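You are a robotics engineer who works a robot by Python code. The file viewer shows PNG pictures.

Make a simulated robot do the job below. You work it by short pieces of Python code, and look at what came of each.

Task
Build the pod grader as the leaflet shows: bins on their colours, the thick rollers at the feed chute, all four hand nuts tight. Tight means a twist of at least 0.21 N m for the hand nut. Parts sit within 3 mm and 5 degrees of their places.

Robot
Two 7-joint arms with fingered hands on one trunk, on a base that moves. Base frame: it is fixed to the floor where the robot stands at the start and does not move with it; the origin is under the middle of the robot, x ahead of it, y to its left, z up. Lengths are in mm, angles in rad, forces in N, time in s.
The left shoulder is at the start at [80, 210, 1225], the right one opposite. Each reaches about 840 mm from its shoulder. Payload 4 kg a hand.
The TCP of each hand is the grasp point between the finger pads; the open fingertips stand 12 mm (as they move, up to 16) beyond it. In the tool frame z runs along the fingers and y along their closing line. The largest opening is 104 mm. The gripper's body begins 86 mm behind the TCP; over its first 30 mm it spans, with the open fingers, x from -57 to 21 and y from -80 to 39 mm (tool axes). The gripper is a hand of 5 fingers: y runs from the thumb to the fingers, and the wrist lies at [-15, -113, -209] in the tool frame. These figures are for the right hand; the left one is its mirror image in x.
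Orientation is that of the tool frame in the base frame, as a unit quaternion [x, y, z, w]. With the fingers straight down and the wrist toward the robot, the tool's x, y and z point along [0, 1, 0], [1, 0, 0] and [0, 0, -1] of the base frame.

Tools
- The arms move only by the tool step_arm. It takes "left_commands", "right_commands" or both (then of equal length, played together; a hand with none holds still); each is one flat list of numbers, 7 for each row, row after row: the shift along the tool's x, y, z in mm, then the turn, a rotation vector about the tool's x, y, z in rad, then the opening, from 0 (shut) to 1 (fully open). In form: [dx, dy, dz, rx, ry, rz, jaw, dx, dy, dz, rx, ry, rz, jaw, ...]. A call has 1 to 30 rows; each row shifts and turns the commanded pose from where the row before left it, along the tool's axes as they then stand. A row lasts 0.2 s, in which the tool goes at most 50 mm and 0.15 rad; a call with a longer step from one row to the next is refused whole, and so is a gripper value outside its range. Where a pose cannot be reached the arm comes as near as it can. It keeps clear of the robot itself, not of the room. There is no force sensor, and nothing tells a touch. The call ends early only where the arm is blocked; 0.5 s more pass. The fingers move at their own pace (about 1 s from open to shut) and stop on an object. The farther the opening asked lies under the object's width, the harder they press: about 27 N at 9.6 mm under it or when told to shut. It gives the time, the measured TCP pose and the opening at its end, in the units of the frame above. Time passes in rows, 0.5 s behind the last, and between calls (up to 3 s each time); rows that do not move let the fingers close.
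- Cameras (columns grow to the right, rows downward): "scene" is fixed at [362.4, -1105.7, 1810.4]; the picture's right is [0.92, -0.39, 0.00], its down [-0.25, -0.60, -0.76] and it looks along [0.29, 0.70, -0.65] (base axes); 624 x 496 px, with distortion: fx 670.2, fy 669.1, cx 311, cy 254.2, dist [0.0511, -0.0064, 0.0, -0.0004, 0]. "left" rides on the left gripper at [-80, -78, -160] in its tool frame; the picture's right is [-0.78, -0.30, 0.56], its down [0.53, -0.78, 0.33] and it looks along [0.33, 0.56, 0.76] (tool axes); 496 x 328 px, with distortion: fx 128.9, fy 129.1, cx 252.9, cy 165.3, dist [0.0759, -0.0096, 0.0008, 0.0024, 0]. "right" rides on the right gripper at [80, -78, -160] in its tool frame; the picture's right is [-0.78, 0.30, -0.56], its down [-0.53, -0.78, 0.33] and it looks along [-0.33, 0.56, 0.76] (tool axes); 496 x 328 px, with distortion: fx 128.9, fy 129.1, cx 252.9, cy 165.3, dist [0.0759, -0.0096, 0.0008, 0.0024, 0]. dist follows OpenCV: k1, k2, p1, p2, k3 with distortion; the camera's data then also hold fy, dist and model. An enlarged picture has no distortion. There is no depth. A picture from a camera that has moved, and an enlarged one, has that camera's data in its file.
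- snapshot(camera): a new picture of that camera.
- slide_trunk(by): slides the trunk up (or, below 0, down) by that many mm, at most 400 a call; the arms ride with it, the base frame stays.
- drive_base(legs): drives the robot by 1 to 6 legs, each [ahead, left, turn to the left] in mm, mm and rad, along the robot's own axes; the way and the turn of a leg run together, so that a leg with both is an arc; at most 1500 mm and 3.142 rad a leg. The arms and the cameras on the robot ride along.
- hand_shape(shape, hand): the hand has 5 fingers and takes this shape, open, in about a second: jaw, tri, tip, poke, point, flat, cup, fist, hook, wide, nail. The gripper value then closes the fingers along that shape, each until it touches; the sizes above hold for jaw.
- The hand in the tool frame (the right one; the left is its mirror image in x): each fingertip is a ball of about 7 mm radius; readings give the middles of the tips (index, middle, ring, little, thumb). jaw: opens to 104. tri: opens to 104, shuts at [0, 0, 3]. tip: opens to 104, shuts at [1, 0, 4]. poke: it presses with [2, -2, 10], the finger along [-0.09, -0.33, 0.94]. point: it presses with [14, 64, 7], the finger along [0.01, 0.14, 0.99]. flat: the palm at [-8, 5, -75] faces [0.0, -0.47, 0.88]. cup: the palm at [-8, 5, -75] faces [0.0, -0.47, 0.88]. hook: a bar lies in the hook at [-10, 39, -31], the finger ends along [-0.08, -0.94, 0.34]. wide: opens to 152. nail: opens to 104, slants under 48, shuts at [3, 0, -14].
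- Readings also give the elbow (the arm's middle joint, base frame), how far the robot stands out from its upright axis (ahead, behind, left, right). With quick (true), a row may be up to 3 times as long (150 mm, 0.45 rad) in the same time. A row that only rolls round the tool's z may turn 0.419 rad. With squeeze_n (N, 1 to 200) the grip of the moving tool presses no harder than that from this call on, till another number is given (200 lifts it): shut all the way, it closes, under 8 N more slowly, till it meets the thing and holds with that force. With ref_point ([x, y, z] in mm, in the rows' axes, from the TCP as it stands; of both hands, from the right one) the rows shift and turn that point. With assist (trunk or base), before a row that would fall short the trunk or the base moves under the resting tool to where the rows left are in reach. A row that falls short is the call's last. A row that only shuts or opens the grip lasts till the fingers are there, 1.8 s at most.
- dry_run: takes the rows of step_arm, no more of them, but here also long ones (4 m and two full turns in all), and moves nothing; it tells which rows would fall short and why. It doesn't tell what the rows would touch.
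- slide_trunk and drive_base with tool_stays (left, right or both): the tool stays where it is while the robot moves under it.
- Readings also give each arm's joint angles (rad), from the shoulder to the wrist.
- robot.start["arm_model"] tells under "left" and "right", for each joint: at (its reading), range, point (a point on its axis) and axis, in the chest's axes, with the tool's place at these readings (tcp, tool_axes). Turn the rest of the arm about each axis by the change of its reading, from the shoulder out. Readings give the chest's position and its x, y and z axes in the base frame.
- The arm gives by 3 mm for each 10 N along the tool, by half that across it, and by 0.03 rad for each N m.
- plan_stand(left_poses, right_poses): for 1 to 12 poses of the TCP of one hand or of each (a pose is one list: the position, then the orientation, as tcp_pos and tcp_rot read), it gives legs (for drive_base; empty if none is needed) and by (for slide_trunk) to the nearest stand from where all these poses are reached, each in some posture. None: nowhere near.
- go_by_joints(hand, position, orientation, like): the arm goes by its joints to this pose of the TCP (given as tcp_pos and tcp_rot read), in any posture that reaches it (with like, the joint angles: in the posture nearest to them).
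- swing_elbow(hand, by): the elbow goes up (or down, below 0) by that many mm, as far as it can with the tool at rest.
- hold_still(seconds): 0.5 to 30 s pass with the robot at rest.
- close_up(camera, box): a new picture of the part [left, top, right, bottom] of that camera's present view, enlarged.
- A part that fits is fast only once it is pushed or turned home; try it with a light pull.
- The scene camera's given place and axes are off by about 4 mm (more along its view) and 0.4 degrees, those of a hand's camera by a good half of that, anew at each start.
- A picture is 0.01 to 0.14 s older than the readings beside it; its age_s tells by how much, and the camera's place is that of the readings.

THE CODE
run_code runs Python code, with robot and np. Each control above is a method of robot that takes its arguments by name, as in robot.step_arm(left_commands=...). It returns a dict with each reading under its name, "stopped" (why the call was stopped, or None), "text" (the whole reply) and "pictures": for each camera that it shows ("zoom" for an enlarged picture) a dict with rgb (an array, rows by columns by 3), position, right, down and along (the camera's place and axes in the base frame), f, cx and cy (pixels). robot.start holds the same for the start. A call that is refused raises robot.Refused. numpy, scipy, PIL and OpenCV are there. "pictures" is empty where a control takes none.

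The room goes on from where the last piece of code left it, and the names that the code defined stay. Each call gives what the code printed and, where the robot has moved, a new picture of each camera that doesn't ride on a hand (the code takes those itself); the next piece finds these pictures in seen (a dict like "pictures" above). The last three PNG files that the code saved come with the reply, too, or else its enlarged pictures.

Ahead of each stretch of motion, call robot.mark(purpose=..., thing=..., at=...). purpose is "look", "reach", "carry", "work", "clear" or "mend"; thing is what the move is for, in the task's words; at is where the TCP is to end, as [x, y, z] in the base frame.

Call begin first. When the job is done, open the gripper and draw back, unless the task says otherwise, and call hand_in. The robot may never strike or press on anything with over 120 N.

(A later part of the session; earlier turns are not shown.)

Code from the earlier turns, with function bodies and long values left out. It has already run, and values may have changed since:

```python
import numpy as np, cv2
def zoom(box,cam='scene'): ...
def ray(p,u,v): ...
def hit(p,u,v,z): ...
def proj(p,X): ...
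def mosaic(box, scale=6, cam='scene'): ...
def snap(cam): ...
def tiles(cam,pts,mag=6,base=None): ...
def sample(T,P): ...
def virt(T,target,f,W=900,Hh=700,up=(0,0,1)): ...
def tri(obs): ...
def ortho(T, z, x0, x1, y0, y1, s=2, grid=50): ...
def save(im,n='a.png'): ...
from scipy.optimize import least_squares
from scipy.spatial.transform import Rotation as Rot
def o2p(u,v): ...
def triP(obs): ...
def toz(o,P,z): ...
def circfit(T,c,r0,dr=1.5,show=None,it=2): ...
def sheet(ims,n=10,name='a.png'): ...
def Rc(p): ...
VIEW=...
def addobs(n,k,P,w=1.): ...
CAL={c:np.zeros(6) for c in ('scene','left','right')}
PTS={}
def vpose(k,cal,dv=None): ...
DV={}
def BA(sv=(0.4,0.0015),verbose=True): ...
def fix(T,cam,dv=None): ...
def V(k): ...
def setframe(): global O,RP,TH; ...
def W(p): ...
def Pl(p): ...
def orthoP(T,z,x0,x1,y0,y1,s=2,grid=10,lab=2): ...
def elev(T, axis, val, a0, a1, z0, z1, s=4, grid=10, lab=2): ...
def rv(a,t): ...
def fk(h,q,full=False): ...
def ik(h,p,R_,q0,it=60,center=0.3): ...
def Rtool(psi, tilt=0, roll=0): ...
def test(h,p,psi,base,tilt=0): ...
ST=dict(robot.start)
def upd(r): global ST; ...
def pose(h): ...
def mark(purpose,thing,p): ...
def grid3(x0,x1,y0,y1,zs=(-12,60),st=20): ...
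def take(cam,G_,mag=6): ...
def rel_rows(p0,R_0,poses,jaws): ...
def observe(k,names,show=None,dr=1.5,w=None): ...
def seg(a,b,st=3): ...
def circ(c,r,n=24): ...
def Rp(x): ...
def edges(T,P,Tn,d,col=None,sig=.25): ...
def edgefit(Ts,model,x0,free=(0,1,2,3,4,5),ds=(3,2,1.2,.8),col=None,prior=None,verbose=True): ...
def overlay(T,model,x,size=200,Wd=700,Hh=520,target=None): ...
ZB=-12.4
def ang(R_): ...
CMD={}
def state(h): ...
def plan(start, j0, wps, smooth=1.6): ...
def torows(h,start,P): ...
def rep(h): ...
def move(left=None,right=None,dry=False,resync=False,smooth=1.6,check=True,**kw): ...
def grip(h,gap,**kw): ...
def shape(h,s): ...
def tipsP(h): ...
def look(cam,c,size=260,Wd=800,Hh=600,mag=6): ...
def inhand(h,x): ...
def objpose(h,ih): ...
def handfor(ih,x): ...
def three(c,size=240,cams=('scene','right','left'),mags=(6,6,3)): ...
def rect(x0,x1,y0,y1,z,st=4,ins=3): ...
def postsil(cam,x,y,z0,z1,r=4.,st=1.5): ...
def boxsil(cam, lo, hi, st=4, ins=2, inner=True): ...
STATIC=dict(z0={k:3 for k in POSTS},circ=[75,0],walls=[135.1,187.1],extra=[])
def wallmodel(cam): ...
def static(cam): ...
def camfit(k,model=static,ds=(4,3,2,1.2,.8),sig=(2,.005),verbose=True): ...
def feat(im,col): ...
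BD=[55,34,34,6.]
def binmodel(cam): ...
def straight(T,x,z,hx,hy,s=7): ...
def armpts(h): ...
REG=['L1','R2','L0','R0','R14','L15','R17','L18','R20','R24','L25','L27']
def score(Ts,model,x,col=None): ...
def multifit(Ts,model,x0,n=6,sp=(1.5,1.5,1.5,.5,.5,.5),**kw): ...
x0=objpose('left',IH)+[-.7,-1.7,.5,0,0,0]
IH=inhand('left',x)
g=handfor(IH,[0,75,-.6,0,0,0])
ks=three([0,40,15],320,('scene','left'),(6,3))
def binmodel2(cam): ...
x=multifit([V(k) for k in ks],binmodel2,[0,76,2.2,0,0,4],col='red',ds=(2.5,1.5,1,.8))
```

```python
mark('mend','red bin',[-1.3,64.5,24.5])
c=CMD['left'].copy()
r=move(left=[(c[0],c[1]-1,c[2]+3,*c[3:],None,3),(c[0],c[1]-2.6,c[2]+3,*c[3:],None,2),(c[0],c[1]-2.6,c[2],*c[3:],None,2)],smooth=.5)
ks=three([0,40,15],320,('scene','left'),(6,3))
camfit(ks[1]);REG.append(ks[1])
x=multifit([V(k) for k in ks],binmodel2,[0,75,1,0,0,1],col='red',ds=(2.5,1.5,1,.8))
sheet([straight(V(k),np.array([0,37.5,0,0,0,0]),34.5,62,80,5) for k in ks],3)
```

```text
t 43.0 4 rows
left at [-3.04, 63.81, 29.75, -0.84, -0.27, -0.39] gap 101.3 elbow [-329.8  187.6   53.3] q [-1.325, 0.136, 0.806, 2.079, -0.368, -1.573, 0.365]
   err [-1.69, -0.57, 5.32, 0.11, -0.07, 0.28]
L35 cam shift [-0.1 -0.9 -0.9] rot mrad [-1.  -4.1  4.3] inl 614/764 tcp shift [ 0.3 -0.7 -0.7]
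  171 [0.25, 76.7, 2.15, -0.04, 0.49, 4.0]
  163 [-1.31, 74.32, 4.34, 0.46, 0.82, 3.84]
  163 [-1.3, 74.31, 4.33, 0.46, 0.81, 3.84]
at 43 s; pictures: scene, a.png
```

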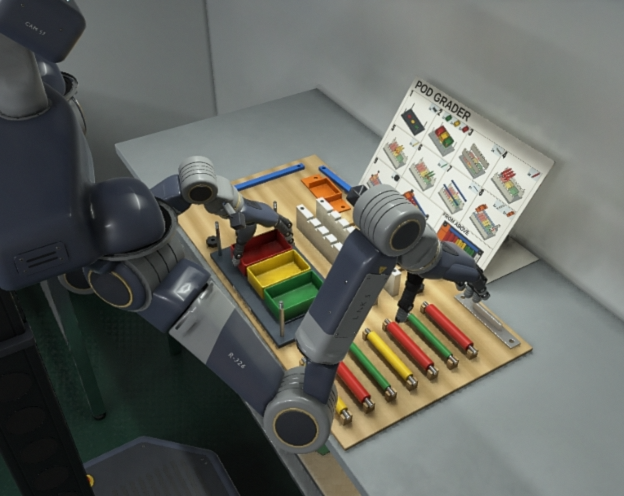

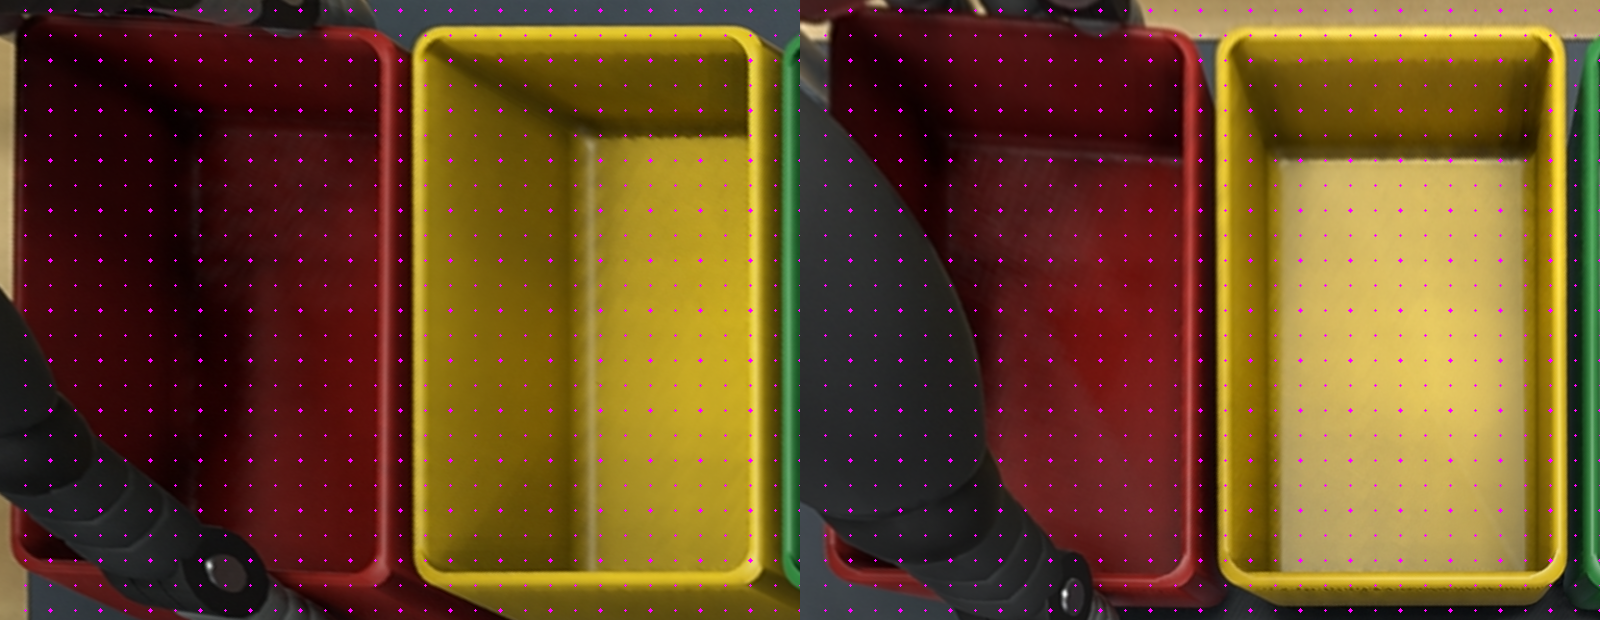

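```python
c=CMD['left'].copy()
r=move(left=[(c[0],c[1],c[2]+10,*c[3:],None,6)],smooth=.5)
ks=three([0,40,15],320,('scene','left'),(6,3))
camfit(ks[1]);REG.append(ks[1])
x=multifit([V(k) for k in ks],binmodel2,[0,75,8,0,0,3],col='red',ds=(2.5,1.5,1,.8),n=10,sp=(1,1,1.5,.4,.4,1.5))
print(ST['left_fingertips'])
sheet([overlay(V(k),binmodel2,x,170,800,600,target=x[:3]+[0,0,17]) for k in ks]+[straight(V(k),np.array([0,37.5,0,0,0,0]),34.5+x[2],62,80,5) for k in ks],2)
```

```text
t 44.1 3 rows
left at [-1.5, 64.69, 34.35, -0.84, -0.36, -0.46] gap 100.9 elbow [-325.6  177.4   55.3] q [-1.314, 0.159, 0.805, 2.091, -0.379, -1.593, 0.34]
   err [-0.15, 0.32, -0.08, 0.11, -0.15, 0.2]
L37 cam shift [-0.2 -1.  -1.4] rot mrad [ 0.3 -3.3  1.9] inl 609/760 tcp shift [ 0.2 -0.8 -1.1]
  181 [-0.77, 75.78, 8.56, -0.31, 0.18, 5.16]
  180 [-1.45, 75.68, 8.61, 0.3, 1.02, 5.12]
  180 [-1.45, 75.68, 8.62, 0.3, 1.04, 5.13]
[[-7.6, 62.8, -0.2], [11.6, 62.3, 1.8], [27.1, 62.1, -0.2], [42.2, 54.2, -16.7], [-0.9, -62.2, 1.4]]
at 44 s; pictures: scene, a.png
```

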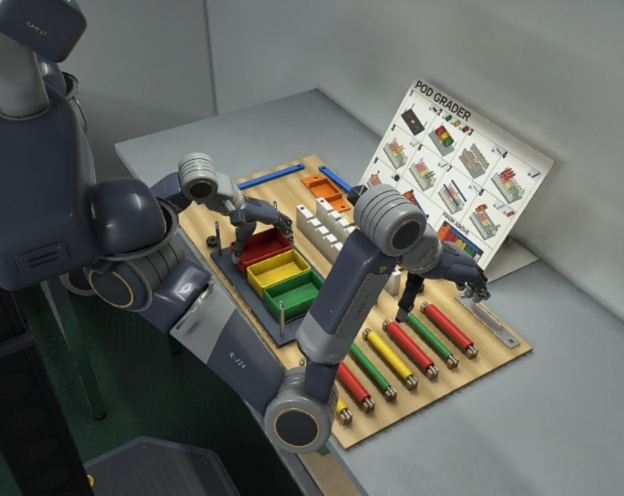

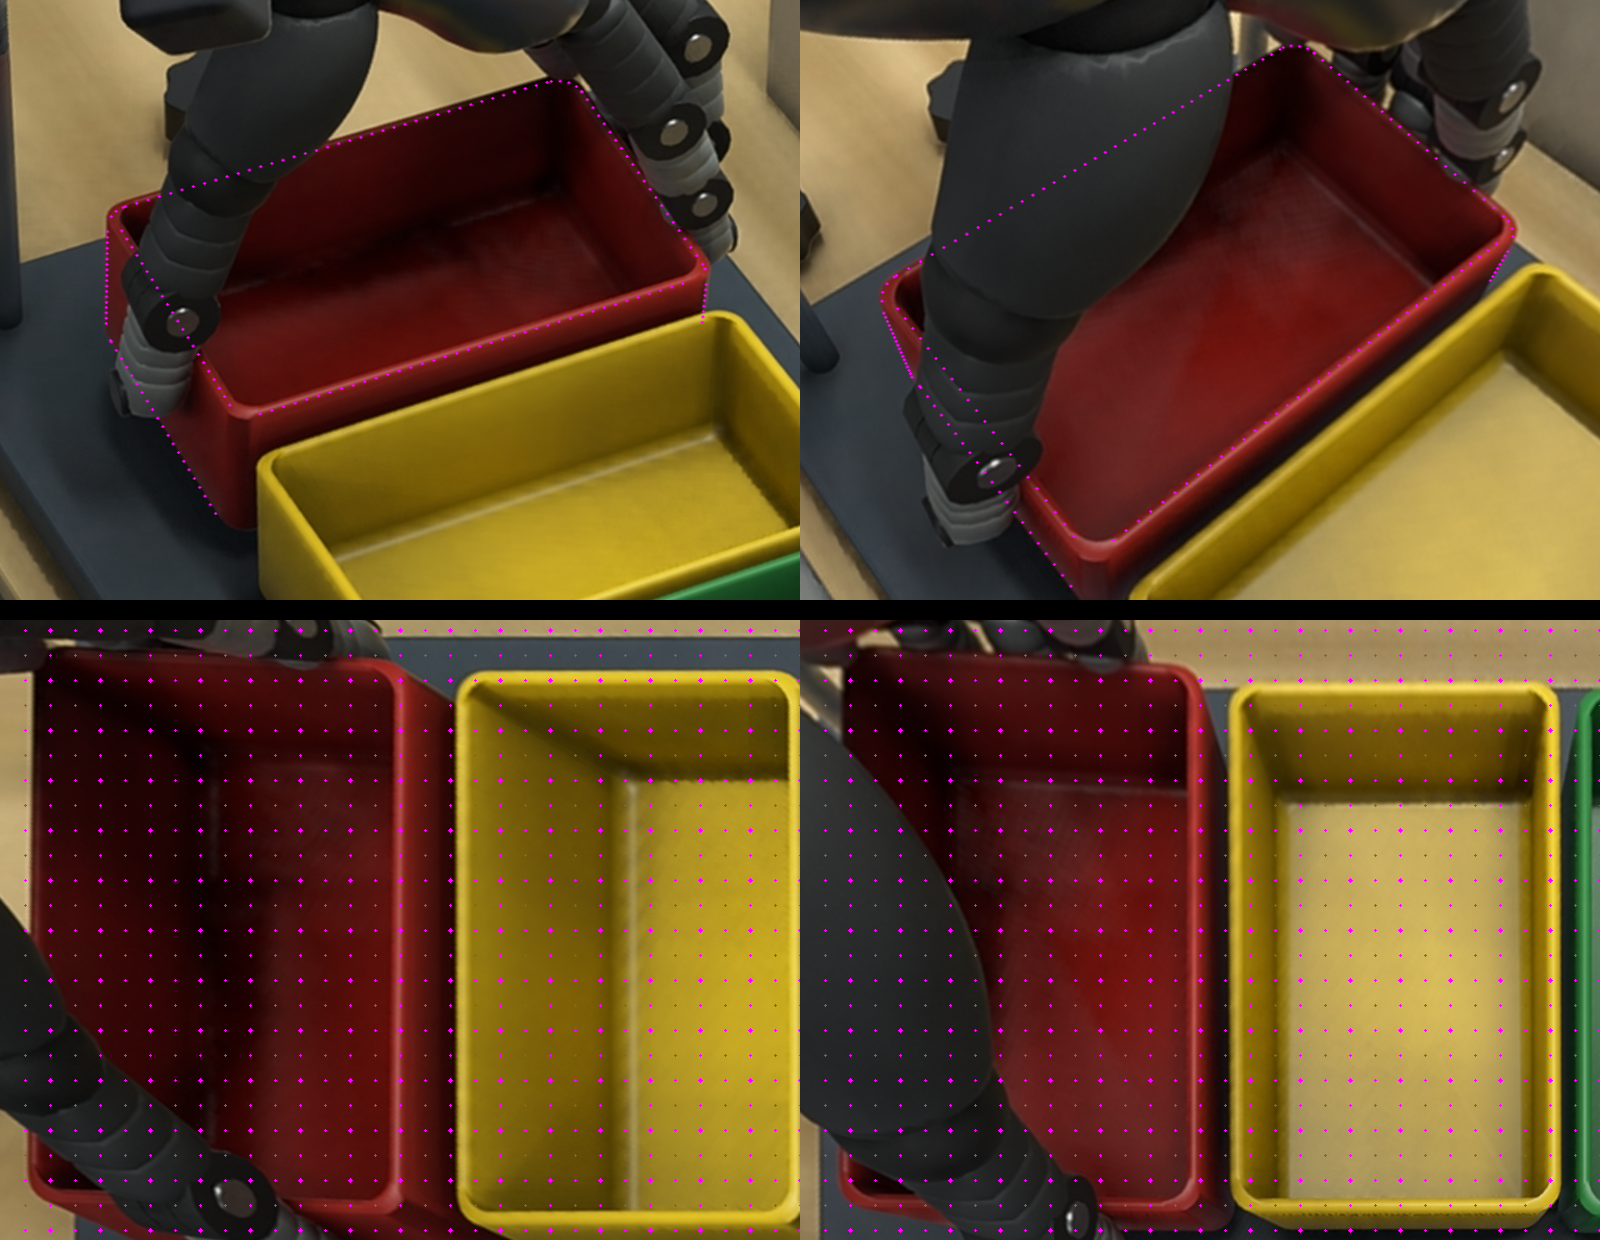

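```python
x=np.array([-1,75.75,8.6,0,.4,5.1])
IH=inhand('left',x); g=handfor(IH,[0,74.7,-.6,0,0,0]); print(g)
r=move(left=[(g[0],g[1],g[2]+9,*g[3:],None,4,.05),(*g,None,4)],resync=True,smooth=.8)
ks=three([0,40,15],320,('scene','left'),(6,3))
camfit(ks[1]);REG.append(ks[1])
x=multifit([V(k) for k in ks],binmodel2,[0,75,0,0,0,0],col='red',ds=(2.5,1.5,1,.8),n=4)
sheet([straight(V(k),np.array([0,37.5,0,0,0,0]),34.5,62,80,5) for k in ks],3)
```

```text
[-0.7 66.  26.  -0.8  0.1 -5.6]
t 45.6 5 rows
left at [-1.33, 65.78, 26.25, -0.92, -0.04, -5.52] gap 101.4 elbow [-334.5  201.7   51. ] q [-1.302, 0.077, 0.833, 2.107, -0.243, -1.525, 0.398]
   err [-0.66, -0.19, 0.22, -0.08, -0.15, 0.04]
L39 cam shift [-0.4 -1.4 -0.9] rot mrad [ 0.4 -3.9  3.2] inl 629/807 tcp shift [ 0.  -1.1 -0.6]
  179 [-0.02, 73.34, 2.19, 0.34, -0.03, 0.3]
  175 [0.96, 75.49, 0.36, 0.88, 0.21, 0.48]
  161 [-0.68, 72.87, 1.25, 1.16, 0.66, -0.91]
at 46 s; pictures: scene, a.png
```

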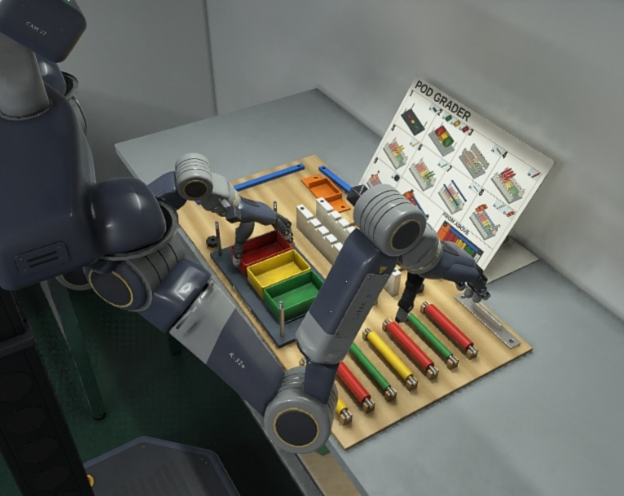

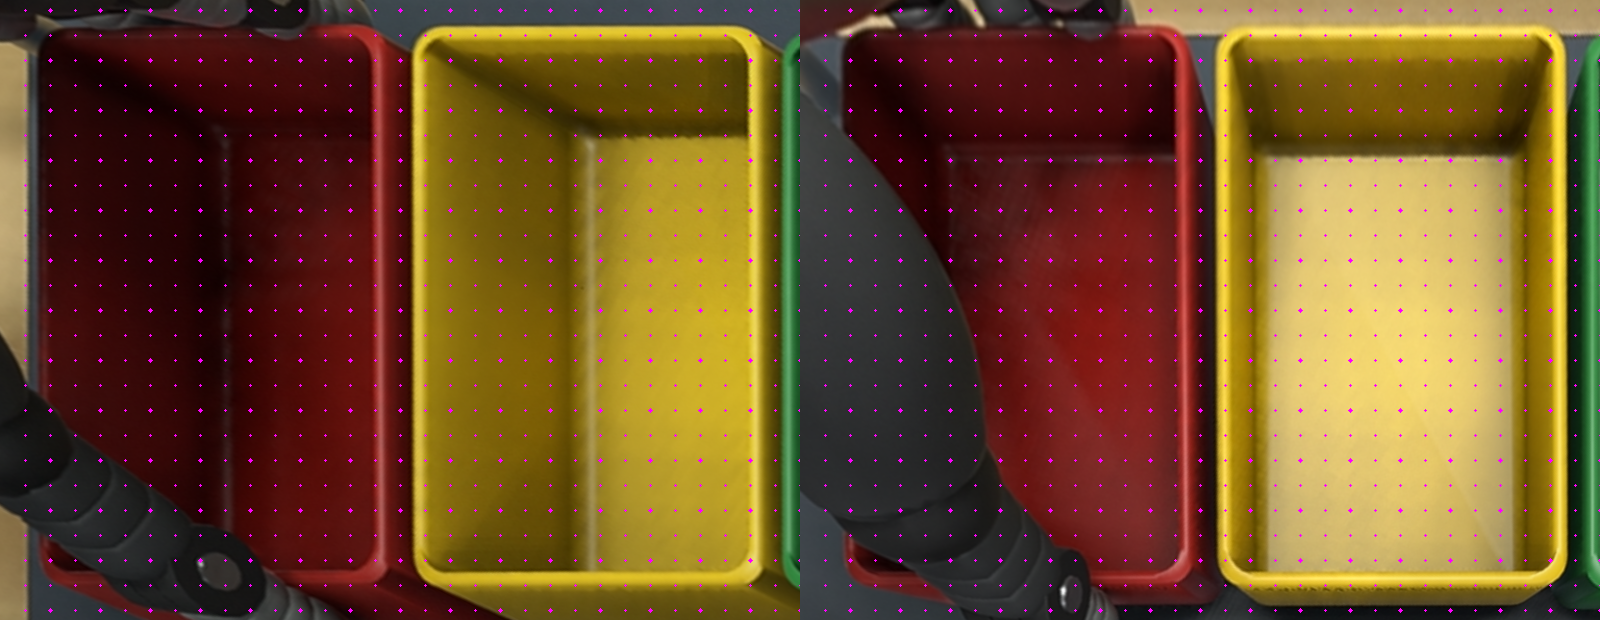

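```python
mark('clear','red bin',[-1,66,126])
grip('left',126)
r=upd(robot.slide_trunk(by=100)); 
for h in CMD: CMD[h][2]+=100
rep('left');rep('right');print(ST['trunk travel left (down, up)'],Pl(ST['chest position']))
# calibration from registered views: true (plate) pose vs reading
REG.append('L27'); REG=list(dict.fromkeys(REG))
for k in ('L1','R2','L0','R0'):
    STATIC['circ']=[75,0,-75]; camfit(k,ds=(1.5,1,.8),verbose=False)
STATIC['circ']=[]
def calib(keys,apply=False):
    data=[(VIEW[k]['cam'],VIEW[k]['o'],VIEW[k]['R'],*vpose(k,CAL,DV[k])) for k in keys]
    sc=np.array([1,1,1,1e-3,1e-3,1e-3])
    def f(v):
        cal={'left':v[:6]*sc,'right':v[6:12]*sc}; t=v[12:15]; Rw=Rot.from_rotvec([0,0,v[15]*1e-3]).as_matrix(); r=[]
        for cam,o,R_,ot,Rt in data:
            c=cal[cam]; o1=o+R_@c[:3]; R1=R_@Rot.from_rotvec(c[3:]).as_matrix()
            ot2=O+t+Rw@(ot-O); Rt2=Rw@Rt
            a=np.array([0,0,200.])
            r+=list(((o1+R1@a)-(ot2+Rt2@a))/.7)+list(Rot.from_matrix(R1@Rt2.T).as_rotvec()/.002)
        r+=list(v[:12]/np.tile([1.7,1.7,2.5,3,3,3],2))
        return np.array(r)
    s=least_squares(f,np.r_[CAL['left']/sc,CAL['right']/sc,0,0,0,0])
    print('left',s.x[:6],'right',s.x[6:12],'plate shift',RP.T@s.x[12:15],'yaw mrad',s.x[15])
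    for k,e in zip(keys,s.fun[:-12].reshape(-1,6)): print('  ',k,RP.T@e[:3]*.7,RP.T@e[3:]*2)
    return s.x
v=calib(REG)
```

```text
left at [-0.98, 66.84, 26.25, -0.92, -0.11, -5.43] gap 125.1 elbow [-335.3  202.    53.2] q [-1.302, 0.075, 0.833, 2.105, -0.243, -1.522, 0.4]
   err [-0.3, 0.86, 0.22, -0.09, -0.23, 0.12]
   tips [[-5.7, 69.7, -3.8], [11.2, 70.3, -2.7], [27.9, 70.6, -5.9], [41.4, 65.6, -24.8], [-0.3, -71.8, -4.6]]
left at [-1.36, 65.58, 126.45, -0.92, -0.11, -5.43] gap 125.0 elbow [-334.1  199.1  151.2] q [-1.367, 0.082, 0.901, 2.107, -0.248, -1.524, 0.393]
   err [-0.69, -0.39, 0.42, -0.09, -0.23, 0.12]
right at [57.48, -382.28, 334.35, 0.22, -0.24, 0.1] gap 103.7 elbow [-188.2 -406.3  275.2] q [0.948, 0.998, -0.387, 1.812, 0.778, -2.012, -0.017]
[-700.0, 140.0] [-400.     4.   451.6]
left [-1.  -1.   0.   4.1 -1.9 -3.6] right [-1.7  1.9 -0.5  0.2  1.  -1.9] plate shift [-1.5  0.5  0.7] yaw mrad -1.469101605721717
   L1 [ 0.9 -1.3 -0.3] [1.4 0.2 0. ]
   R2 [ 1.3 -0.6  0.6] [-2.3  1.6  0.5]
   L0 [-1.2 -0.3 -0.2] [ 1.1 -1.6  1.5]
   R0 [ 0.4 -0.7 -0.4] [4.8 1.2 1.9]
   R14 [ 0.1  0.2 -0.1] [-1.2 -1.9  0.1]
   L15 [-0.8  0.2  0.2] [-0.7 -2.3  1.4]
   R17 [ 0.3  0.2 -0.1] [-1.4 -1.8 -0.2]
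   L18 [ 0.3 -0.6  0.6] [-1.9 -3.2  1.3]
   R20 [-0.8  0.4  0.2] [ 0.5  0.5 -1.4]
   R24 [-1.   0.2  0.1] [ 0.8  0.3 -1.6]
   L25 [-0.3  0.4 -0.8] [-2.1  1.6  2.1]
   L27 [-0.2  1.5  0.2] [0.8 3.3 0.1]
   L31 [ 0.8  0.7 -0.2] [ 0.5 -0.1 -0.9]
   L33 [0.6 0.  0.2] [ 0.4 -0.5 -0.2]
   L35 [-0.2 -0.4 -0.1] [ 1.2  1.8 -3.3]
   L37 [-0.1 -0.2  0.4] [-0.1  1.  -0.9]
   L39 [ 0.1  0.1 -0.1] [-0.1  1.6 -2. ]
at 49 s; pictures: scene
```

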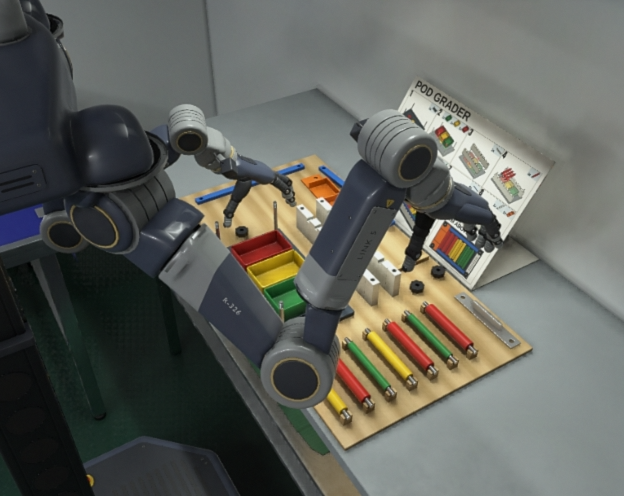

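```python
def applycal(v):
    global O,TH,RP
    sc=np.array([1,1,1,1e-3,1e-3,1e-3]); t=v[12:15]; Rw=Rot.from_rotvec([0,0,v[15]*1e-3]).as_matrix()
    tr=lambda o:O+t+Rw@(o-O)
    def rel(k,o,R_):
        w=VIEW[k]; return np.r_[w['R'].T@(o-w['o']),Rot.from_matrix(w['R'].T@R_).as_rotvec()]
    old={k:vpose(k,CAL,DV.get(k)) for k in list(DV)+['S0']}
    CAL['left']=v[:6]*sc; CAL['right']=v[6:12]*sc
    o,R_=old.pop('S0'); CAL['scene']=rel('S0',tr(o),Rw@R_)
    for k,(o,R_) in old.items(): DV[k]=rel(k,tr(o),Rw@R_)-CAL[VIEW[k]['cam']]
    for n in PTS: PTS[n]=tr(PTS[n])
    O=O+t; TH+=v[15]*1e-3; RP=Rot.from_rotvec([0,0,TH]).as_matrix()
applycal(v); print(O,np.degrees(TH),Pl(PTS['w1L']))
CMD['left']=state('left'); CMD['right']=state('right')
mark('reach','side wall',[135,0,32])
shape('right','tri')
l=[(10,90,160,-10,0,0,None),(60,340,170,-88,0,0,104)]
rr=[(135,-20,160,0,0,0,40),(135,0,110,0,0,0,32,40),(135,0,70,0,0,0,32,25)]
move(left=l,right=rr,dry=True);
```

```text
[ 690.4 -157.5  873.5] 8.298050933856523 [135.1 135.   45.5]
102.1 [[8.4, 57.2, 2.9], [-9.5, 58.1, 3.9], [-25.0, -7.6, -50.3], [-36.3, -8.9, -55.9], [-0.4, -58.7, 2.4]]
14 rows: every row is in reach
left fingertips at the last pose, as now bent (base frame): [[706.0, 118.0, 1048.0], [723.0, 121.0, 1047.0], [740.0, 123.0, 1050.0], [752.0, 133.0, 1068.0], [687.0, 257.0, 1049.0]]
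right fingertips at the last pose, as now bent (base frame): [[880.0, -121.0, 943.0], [883.0, -137.0, 942.0], [819.0, -163.0, 997.0], [820.0, -175.0, 1002.0], [765.0, -145.0, 944.0]]
at 50 s; pictures: scene
```

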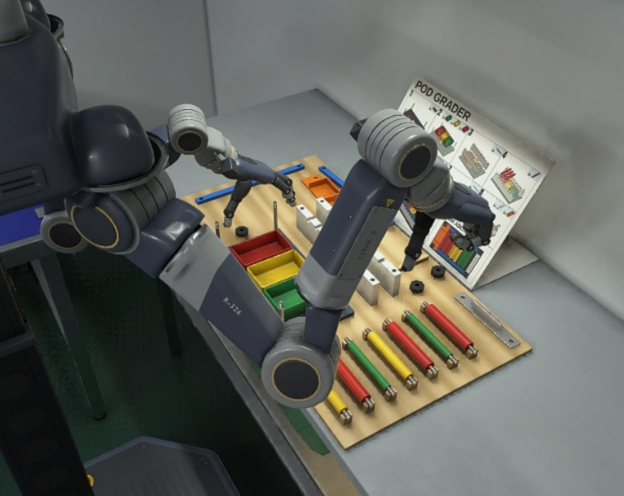

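```python
r=move(left=l,right=rr)
print(ST['right_fingertips'],tipsP('right'))
ka,a=look('scene',[140,0,70],200)
kl=take('left',grid3(-90,200,-160,160,(0,100)));kr=take('right',grid3(-90,200,-160,160,(0,60)),3)
camfit(kl);camfit(kr);REG+=[kl,kr]
b=virt(V(kl),W([140,0,70]),2000,800,600)['rgb']; c=virt(V(kr),W([60,30,40]),450,800,600)['rgb']
sheet([a,b,c,orthoP(V(kl),34.5,-70,70,-120,120,3.3)],2)
```

```text
t 54.0 14 rows
left at [59.88, 340.06, 170.54, -87.63, 0.16, 0.45] gap 105.2 elbow [-196.3  392.9  242.4] q [0.902, 0.864, -0.611, 1.267, 1.211, -2.021, -1.491]
   err [-0.12, 0.06, 0.54, 0.37, 0.16, 0.45]
right at [134.67, 0.61, 73.74, 0.14, -0.24, 0.1] gap 33.1 elbow [-135.9 -263.   222.1] q [0.223, 0.721, -1.182, 1.447, 0.134, -1.356, 0.986]
   err [-0.33, 0.61, 3.74, 0.14, -0.24, 0.1]
[[7.7, 22.7, 5.3], [-7.4, 23.0, 3.5], [-25.4, -7.0, -54.5], [-38.0, -7.7, -61.8], [-0.6, -24.3, 2.6]] [[157.3   8.4  68.4]
 [157.7  -6.7  70.1]
 [128.  -24.9 128.2]
 [127.3 -37.5 135.5]
 [110.4  -0.   71.2]]
L41 cam shift [-4.2 -0.9  1.2] rot mrad [ 1.6 -5.   0.7] inl 627/1016 tcp shift [-3.3 -0.6  1.5]
R42 cam shift [-0.3  0.   0.2] rot mrad [-2.  -1.5 -2. ] inl 531/681 tcp shift [-0.2 -0.5  0.5]
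at 54 s; pictures: scene, a.png
```

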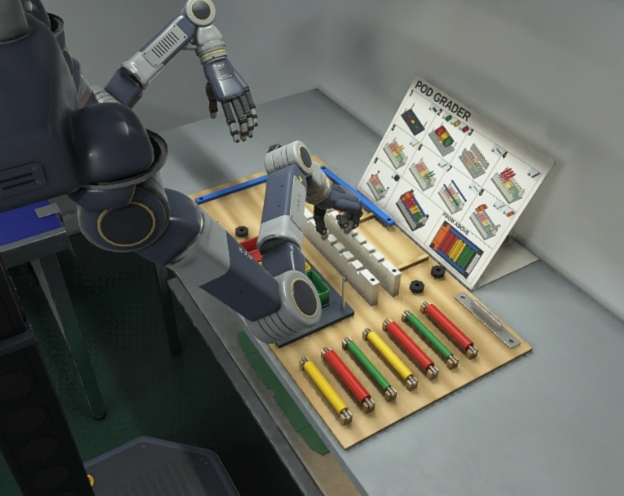

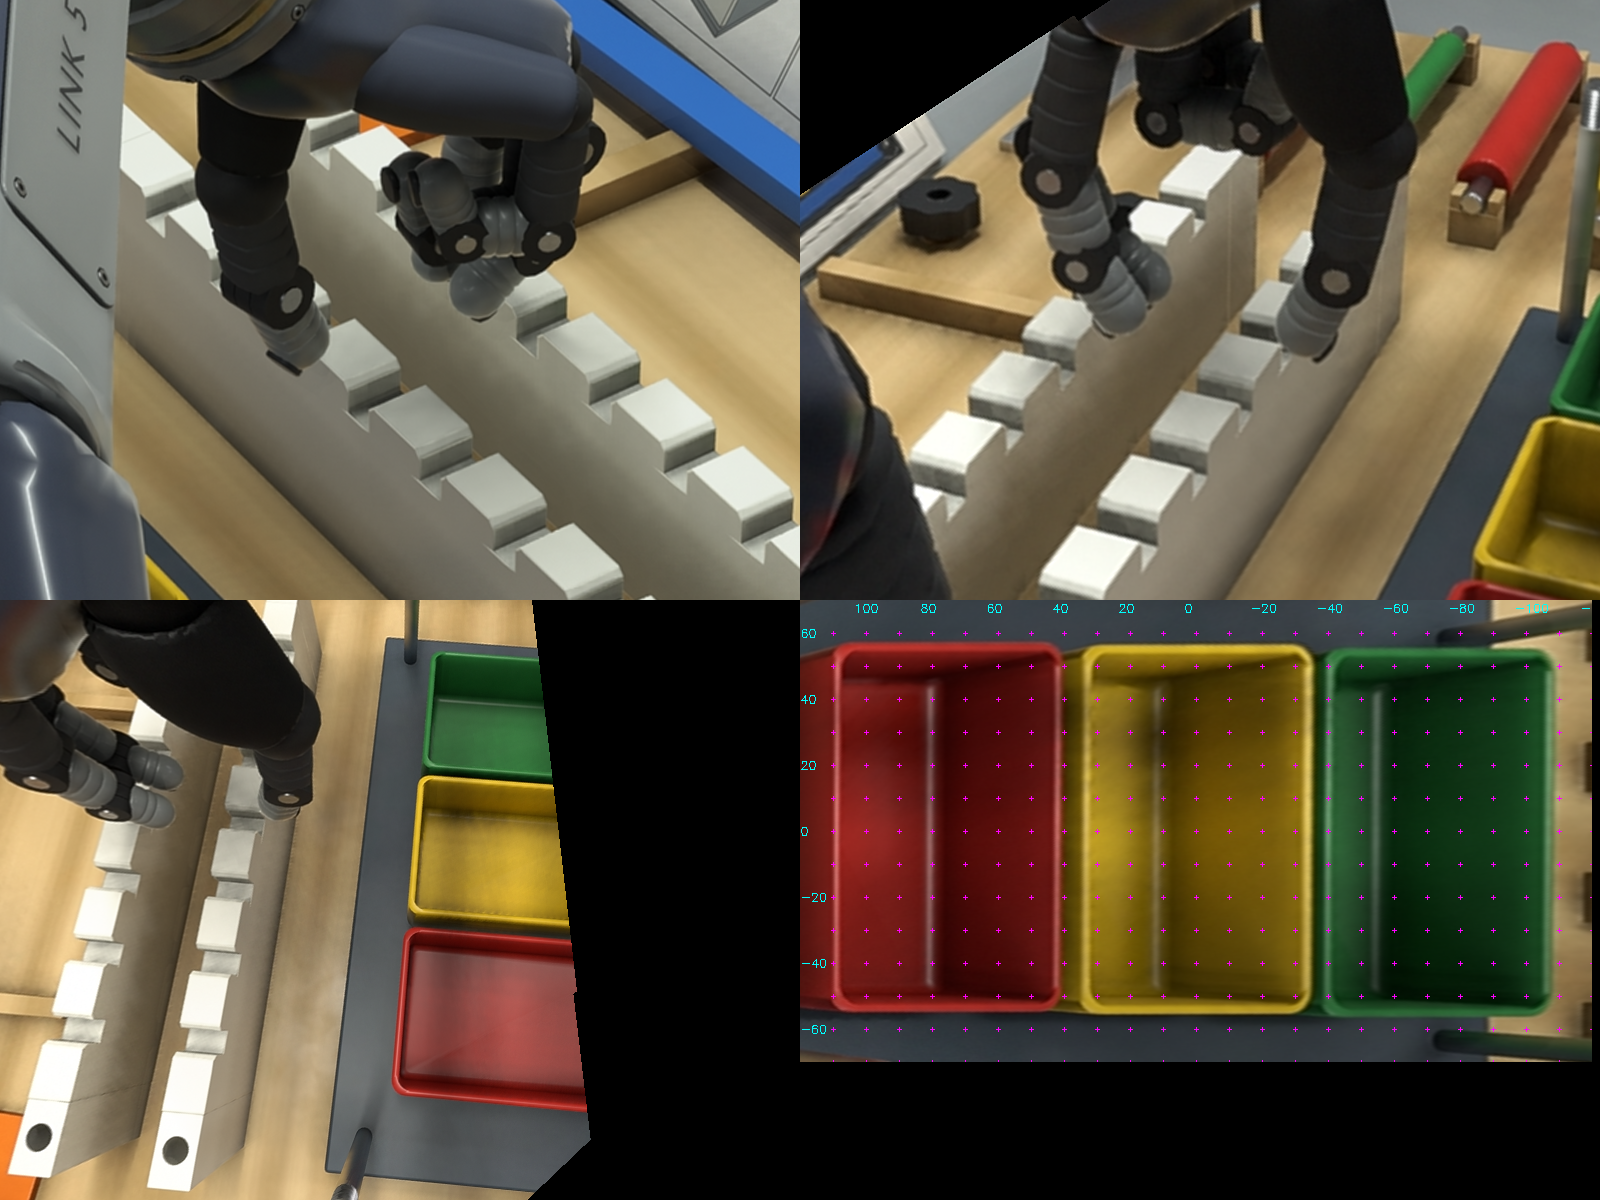

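```python
def vstate(h,k):
    # TCP pose corrected by the registered hand-camera view k (taken in the present pose)
    o0,R0_=vpose(k,CAL,None); o,R_=vpose(k,CAL,DV[k]); p,Rt=pose(h); dR=R_@R0_.T
    return np.r_[Pl(o+dR@(W(p)-o0)),ang(RP.T@dR@RP@Rt)]
CMD['right']=vstate('right',kr)*.5+state('right')*.5; print(CMD['right'])
r=move(right=[(135.1,0,55,0,0,0,28,15),(135.1,0,35,0,0,0,28,12)])
grip('right',0)
kr=take('right',grid3(60,200,-160,160,(0,60)),3);camfit(kr)
x=edgefit([V(kr),V(take('scene',grid3(120,200,-160,160,(0,60))))],wallmodel,[135.1,0,ZB-.1,0,0,0],ds=(2,1.2,.8))
sheet([virt(V(kr),W([135,0,40]),900,800,600)['rgb'],look('left',[140,0,50],160)[1]],2)
```

```text
[134.6   0.4  74.    0.1  -0.2   0. ]
t 55.3 5 rows
right at [134.9, 0.78, 34.24, -0.27, 0.23, -0.26] gap 29.4 elbow [-144.9 -263.3  211. ] q [0.223, 0.674, -1.222, 1.365, 0.077, -1.258, 1.031]
   err [-0.2, 0.78, -0.76, -0.27, 0.23, -0.26]
right at [135.38, 0.61, 34.14, -0.43, 0.23, -0.26] gap 12.7 elbow [-144.9 -263.3  211. ] q [0.223, 0.675, -1.222, 1.365, 0.077, -1.258, 1.031]
   err [0.28, 0.61, -0.86, -0.43, 0.23, -0.26]
   tips [[7.9, 12.2, 4.2], [-8.7, 11.5, 2.7], [-25.1, -7.2, -56.9], [-35.4, -7.8, -63.1], [0.3, -12.8, 2.9]]
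R43 cam shift [ 0.  -0.7  1. ] rot mrad [ 2.3  1.7 -1.2] inl 327/519 tcp shift [-0.3 -0.4  0.7]
fit [133.78, -0.63, -13.12, 0.08, 0.7, 0.06] ['163/304', '200/326']
at 57 s; pictures: scene, a.png
```

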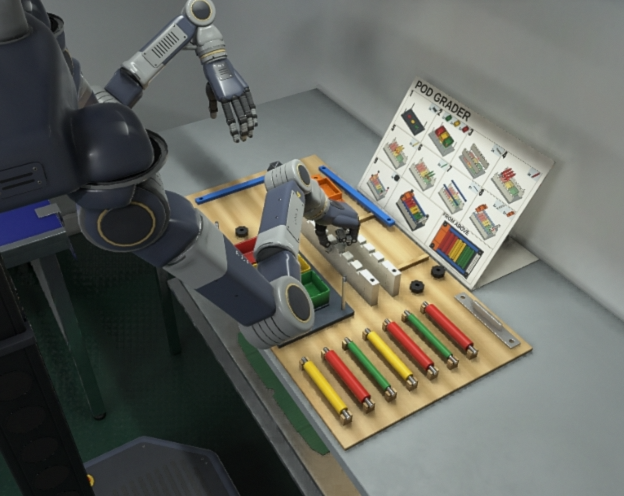

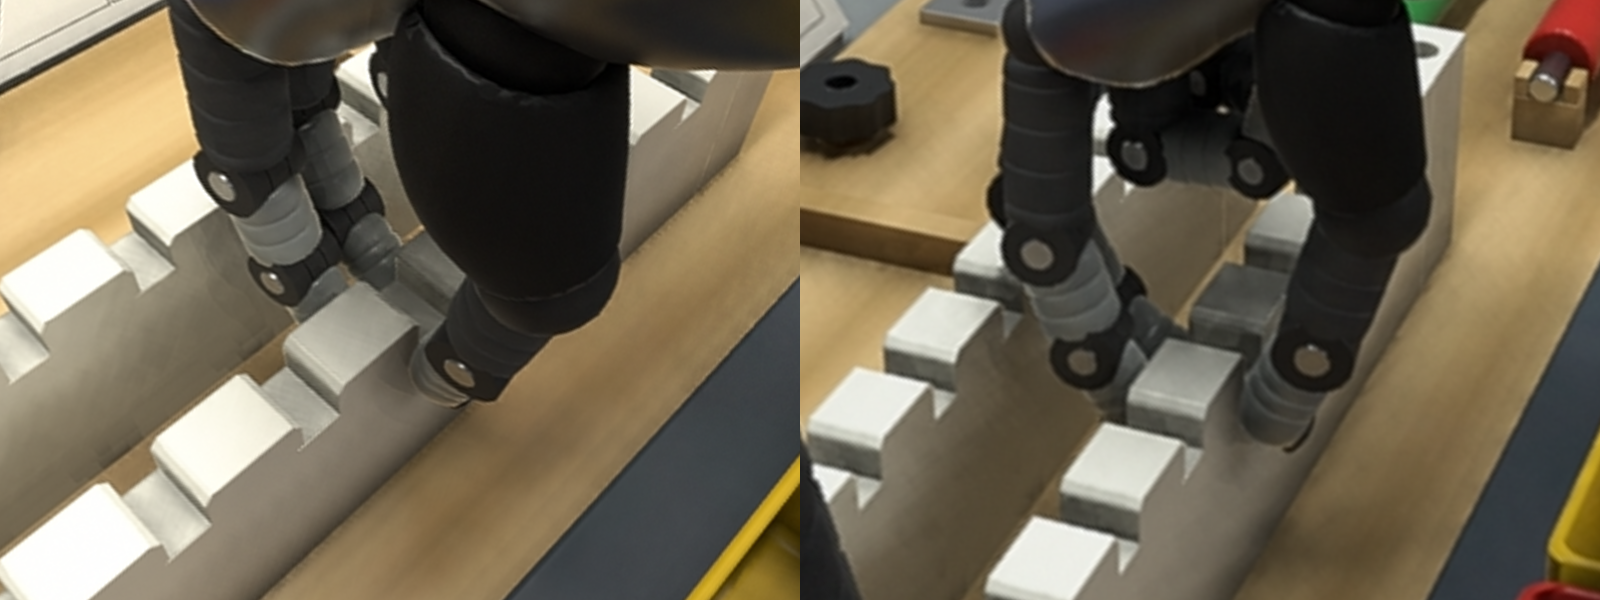

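```python
STATIC['walls']=[187.1]
s=CMD['right'].copy()
IH=inhand('right',[135.1,0,ZB-.1,0,0,0]); dz=s[2]-ZB
mark('carry','side wall',[-68,0,dz])
r=move(right=[(135.1,0,55,0,0,0,None,12),(135.1,0,dz+115,0,0,0,None,35),(-68,0,dz+115,0,0,0,None,40),(-68,0,dz+102,0,0,0,None,15)])
x=objpose('right',IH);print(x,ST['right_fingertips'])
def wallviews(xw,z0=0,z1=160):
    g=np.vstack([grid3(xw-15,xw+15,-155,155,np.linspace(z0,z1,5),15),grid3(-85,85,-150,150,(0,88))])
    ks=[take('scene',g),take('left',g),take('right',g,4)]
    for k in ks[1:]: camfit(k)
    return ks
ks=wallviews(-68)
x=multifit([V(k) for k in ks],wallmodel,x,ds=(4,3,2,1.2,.8),n=4)
sheet([overlay(V(k),wallmodel,x,sz,900,650,target=x[:3]+[0,yy,0]) for k,sz,yy in zip(ks,(380,380,420),(0,20,40))],2)
```

```text
t 59.6 13 rows
right at [-65.78, 0.94, 147.54, -0.43, 0.24, -0.1] gap 8.6 elbow [-178.5 -268.9  191.1] q [0.276, 0.531, -1.484, 2.136, -0.099, -1.967, 1.215]
   err [2.22, 0.94, -1.86, -0.43, 0.24, -0.1]
[-66.    0.5 100.9   0.   -0.    0.2] [[10.1, 12.1, 4.3], [-6.0, 12.5, 4.2], [-25.4, -4.2, -66.2], [-36.5, -5.7, -69.9], [1.4, -13.1, 1.9]]
L47 cam shift [-2.5 -0.7  1.3] rot mrad [0.6 1.2 0.8] inl 481/633 tcp shift [-2.6 -0.5  1.1]
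R48 cam shift [ 0.1 -0.2  0.7] rot mrad [ 0.9 -2.9  1.5] inl 464/713 tcp shift [0.7 0.1 0.9]
  429 [-68.92, 2.75, 99.97, 1.56, 1.69, 1.15]
  427 [-68.92, 2.75, 99.99, 1.56, 1.7, 1.14]
  426 [-68.94, 2.73, 100.02, 1.55, 1.7, 1.13]
at 60 s; pictures: scene, a.png
```

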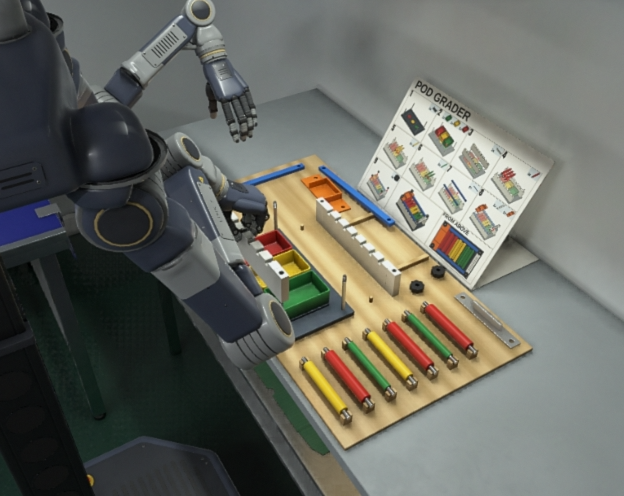

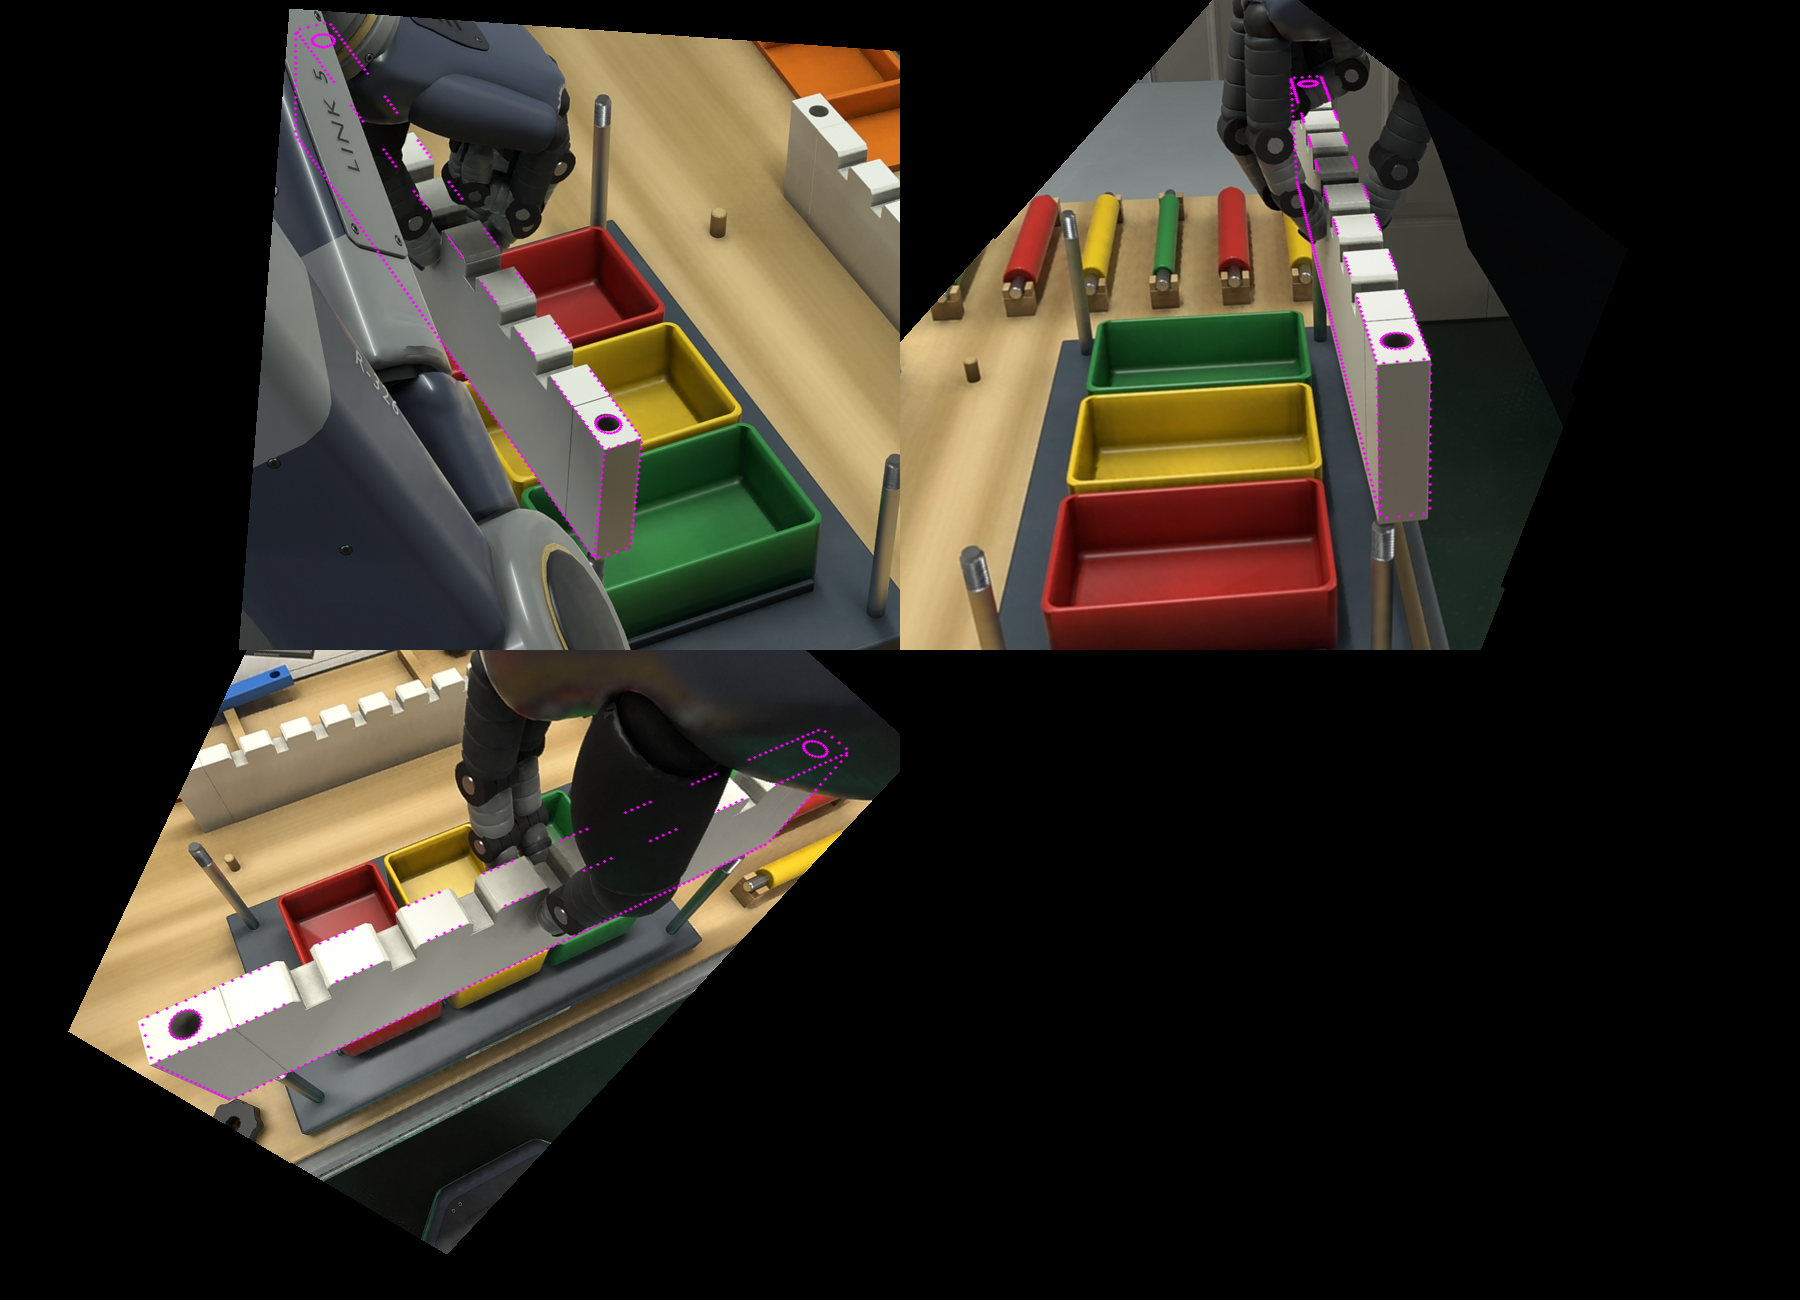

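```python
def holes(x,L=135,ax=1):
    R_=Rp(np.array(x,float)); e=np.zeros(3); e[ax]=L; return np.round([x[:3]+R_@e,x[:3]-R_@e],2).tolist()
def correct(h,x,target,v=5,via=None):
    ih=inhand(h,x); g=handfor(ih,target); w=[]
    if via: w=[(g[0],g[1],g[2]+via,*g[3:],None,v,.03)]
    move(**{h:w+[(*g,None,v,.03)]},resync=True,smooth=.8); return ih
IH=correct('right',x,[-68,0,91.8,0,0,0])
ks=wallviews(-68)
x=multifit([V(k) for k in ks],wallmodel,[-68,0,91.8,0,0,0],ds=(3,2,1.2,.8),n=3,sp=(1,1,1,.3,.3,.3)); print(holes(x))
sheet([overlay(V(ks[0]),wallmodel,x,110,600,600,target=[-68,-135,115]),overlay(V(ks[1]),wallmodel,x,110,600,600,target=[-68,135,115]),overlay(V(ks[2]),wallmodel,x,130,600,600,target=[-68,135,115])],3)
```

```text
t 60.6 3 rows
right at [-67.18, -1.08, 138.74, -1.71, 1.79, -1.32] gap 8.9 elbow [-184.5 -264.3  191.7] q [0.284, 0.513, -1.534, 2.119, -0.159, -1.967, 1.243]
   err [-0.86, -0.13, -0.72, 0.25, -0.18, -0.14]
L50 cam shift [-1.5 -1.4 -1.5] rot mrad [ 1.1 -2.3 -0.3] inl 434/608 tcp shift [-1.1 -1.2 -1.4]
R51 cam shift [1.4 2.8 4.4] rot mrad [-5.   7.9 -2.4] inl 458/693 tcp shift [-0.   1.8  4.2]
  128 [-65.89, 0.42, 90.39, -0.31, -0.55, 0.36]
  127 [-71.09, -1.06, 90.11, -0.16, -0.03, -0.09]
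  108 [-67.54, -0.66, 91.88, 0.06, 0.74, 0.22]
[[-65.18, 135.41, 91.25], [-66.61, -134.58, 89.54]]
at 61 s; pictures: scene, a.png
```

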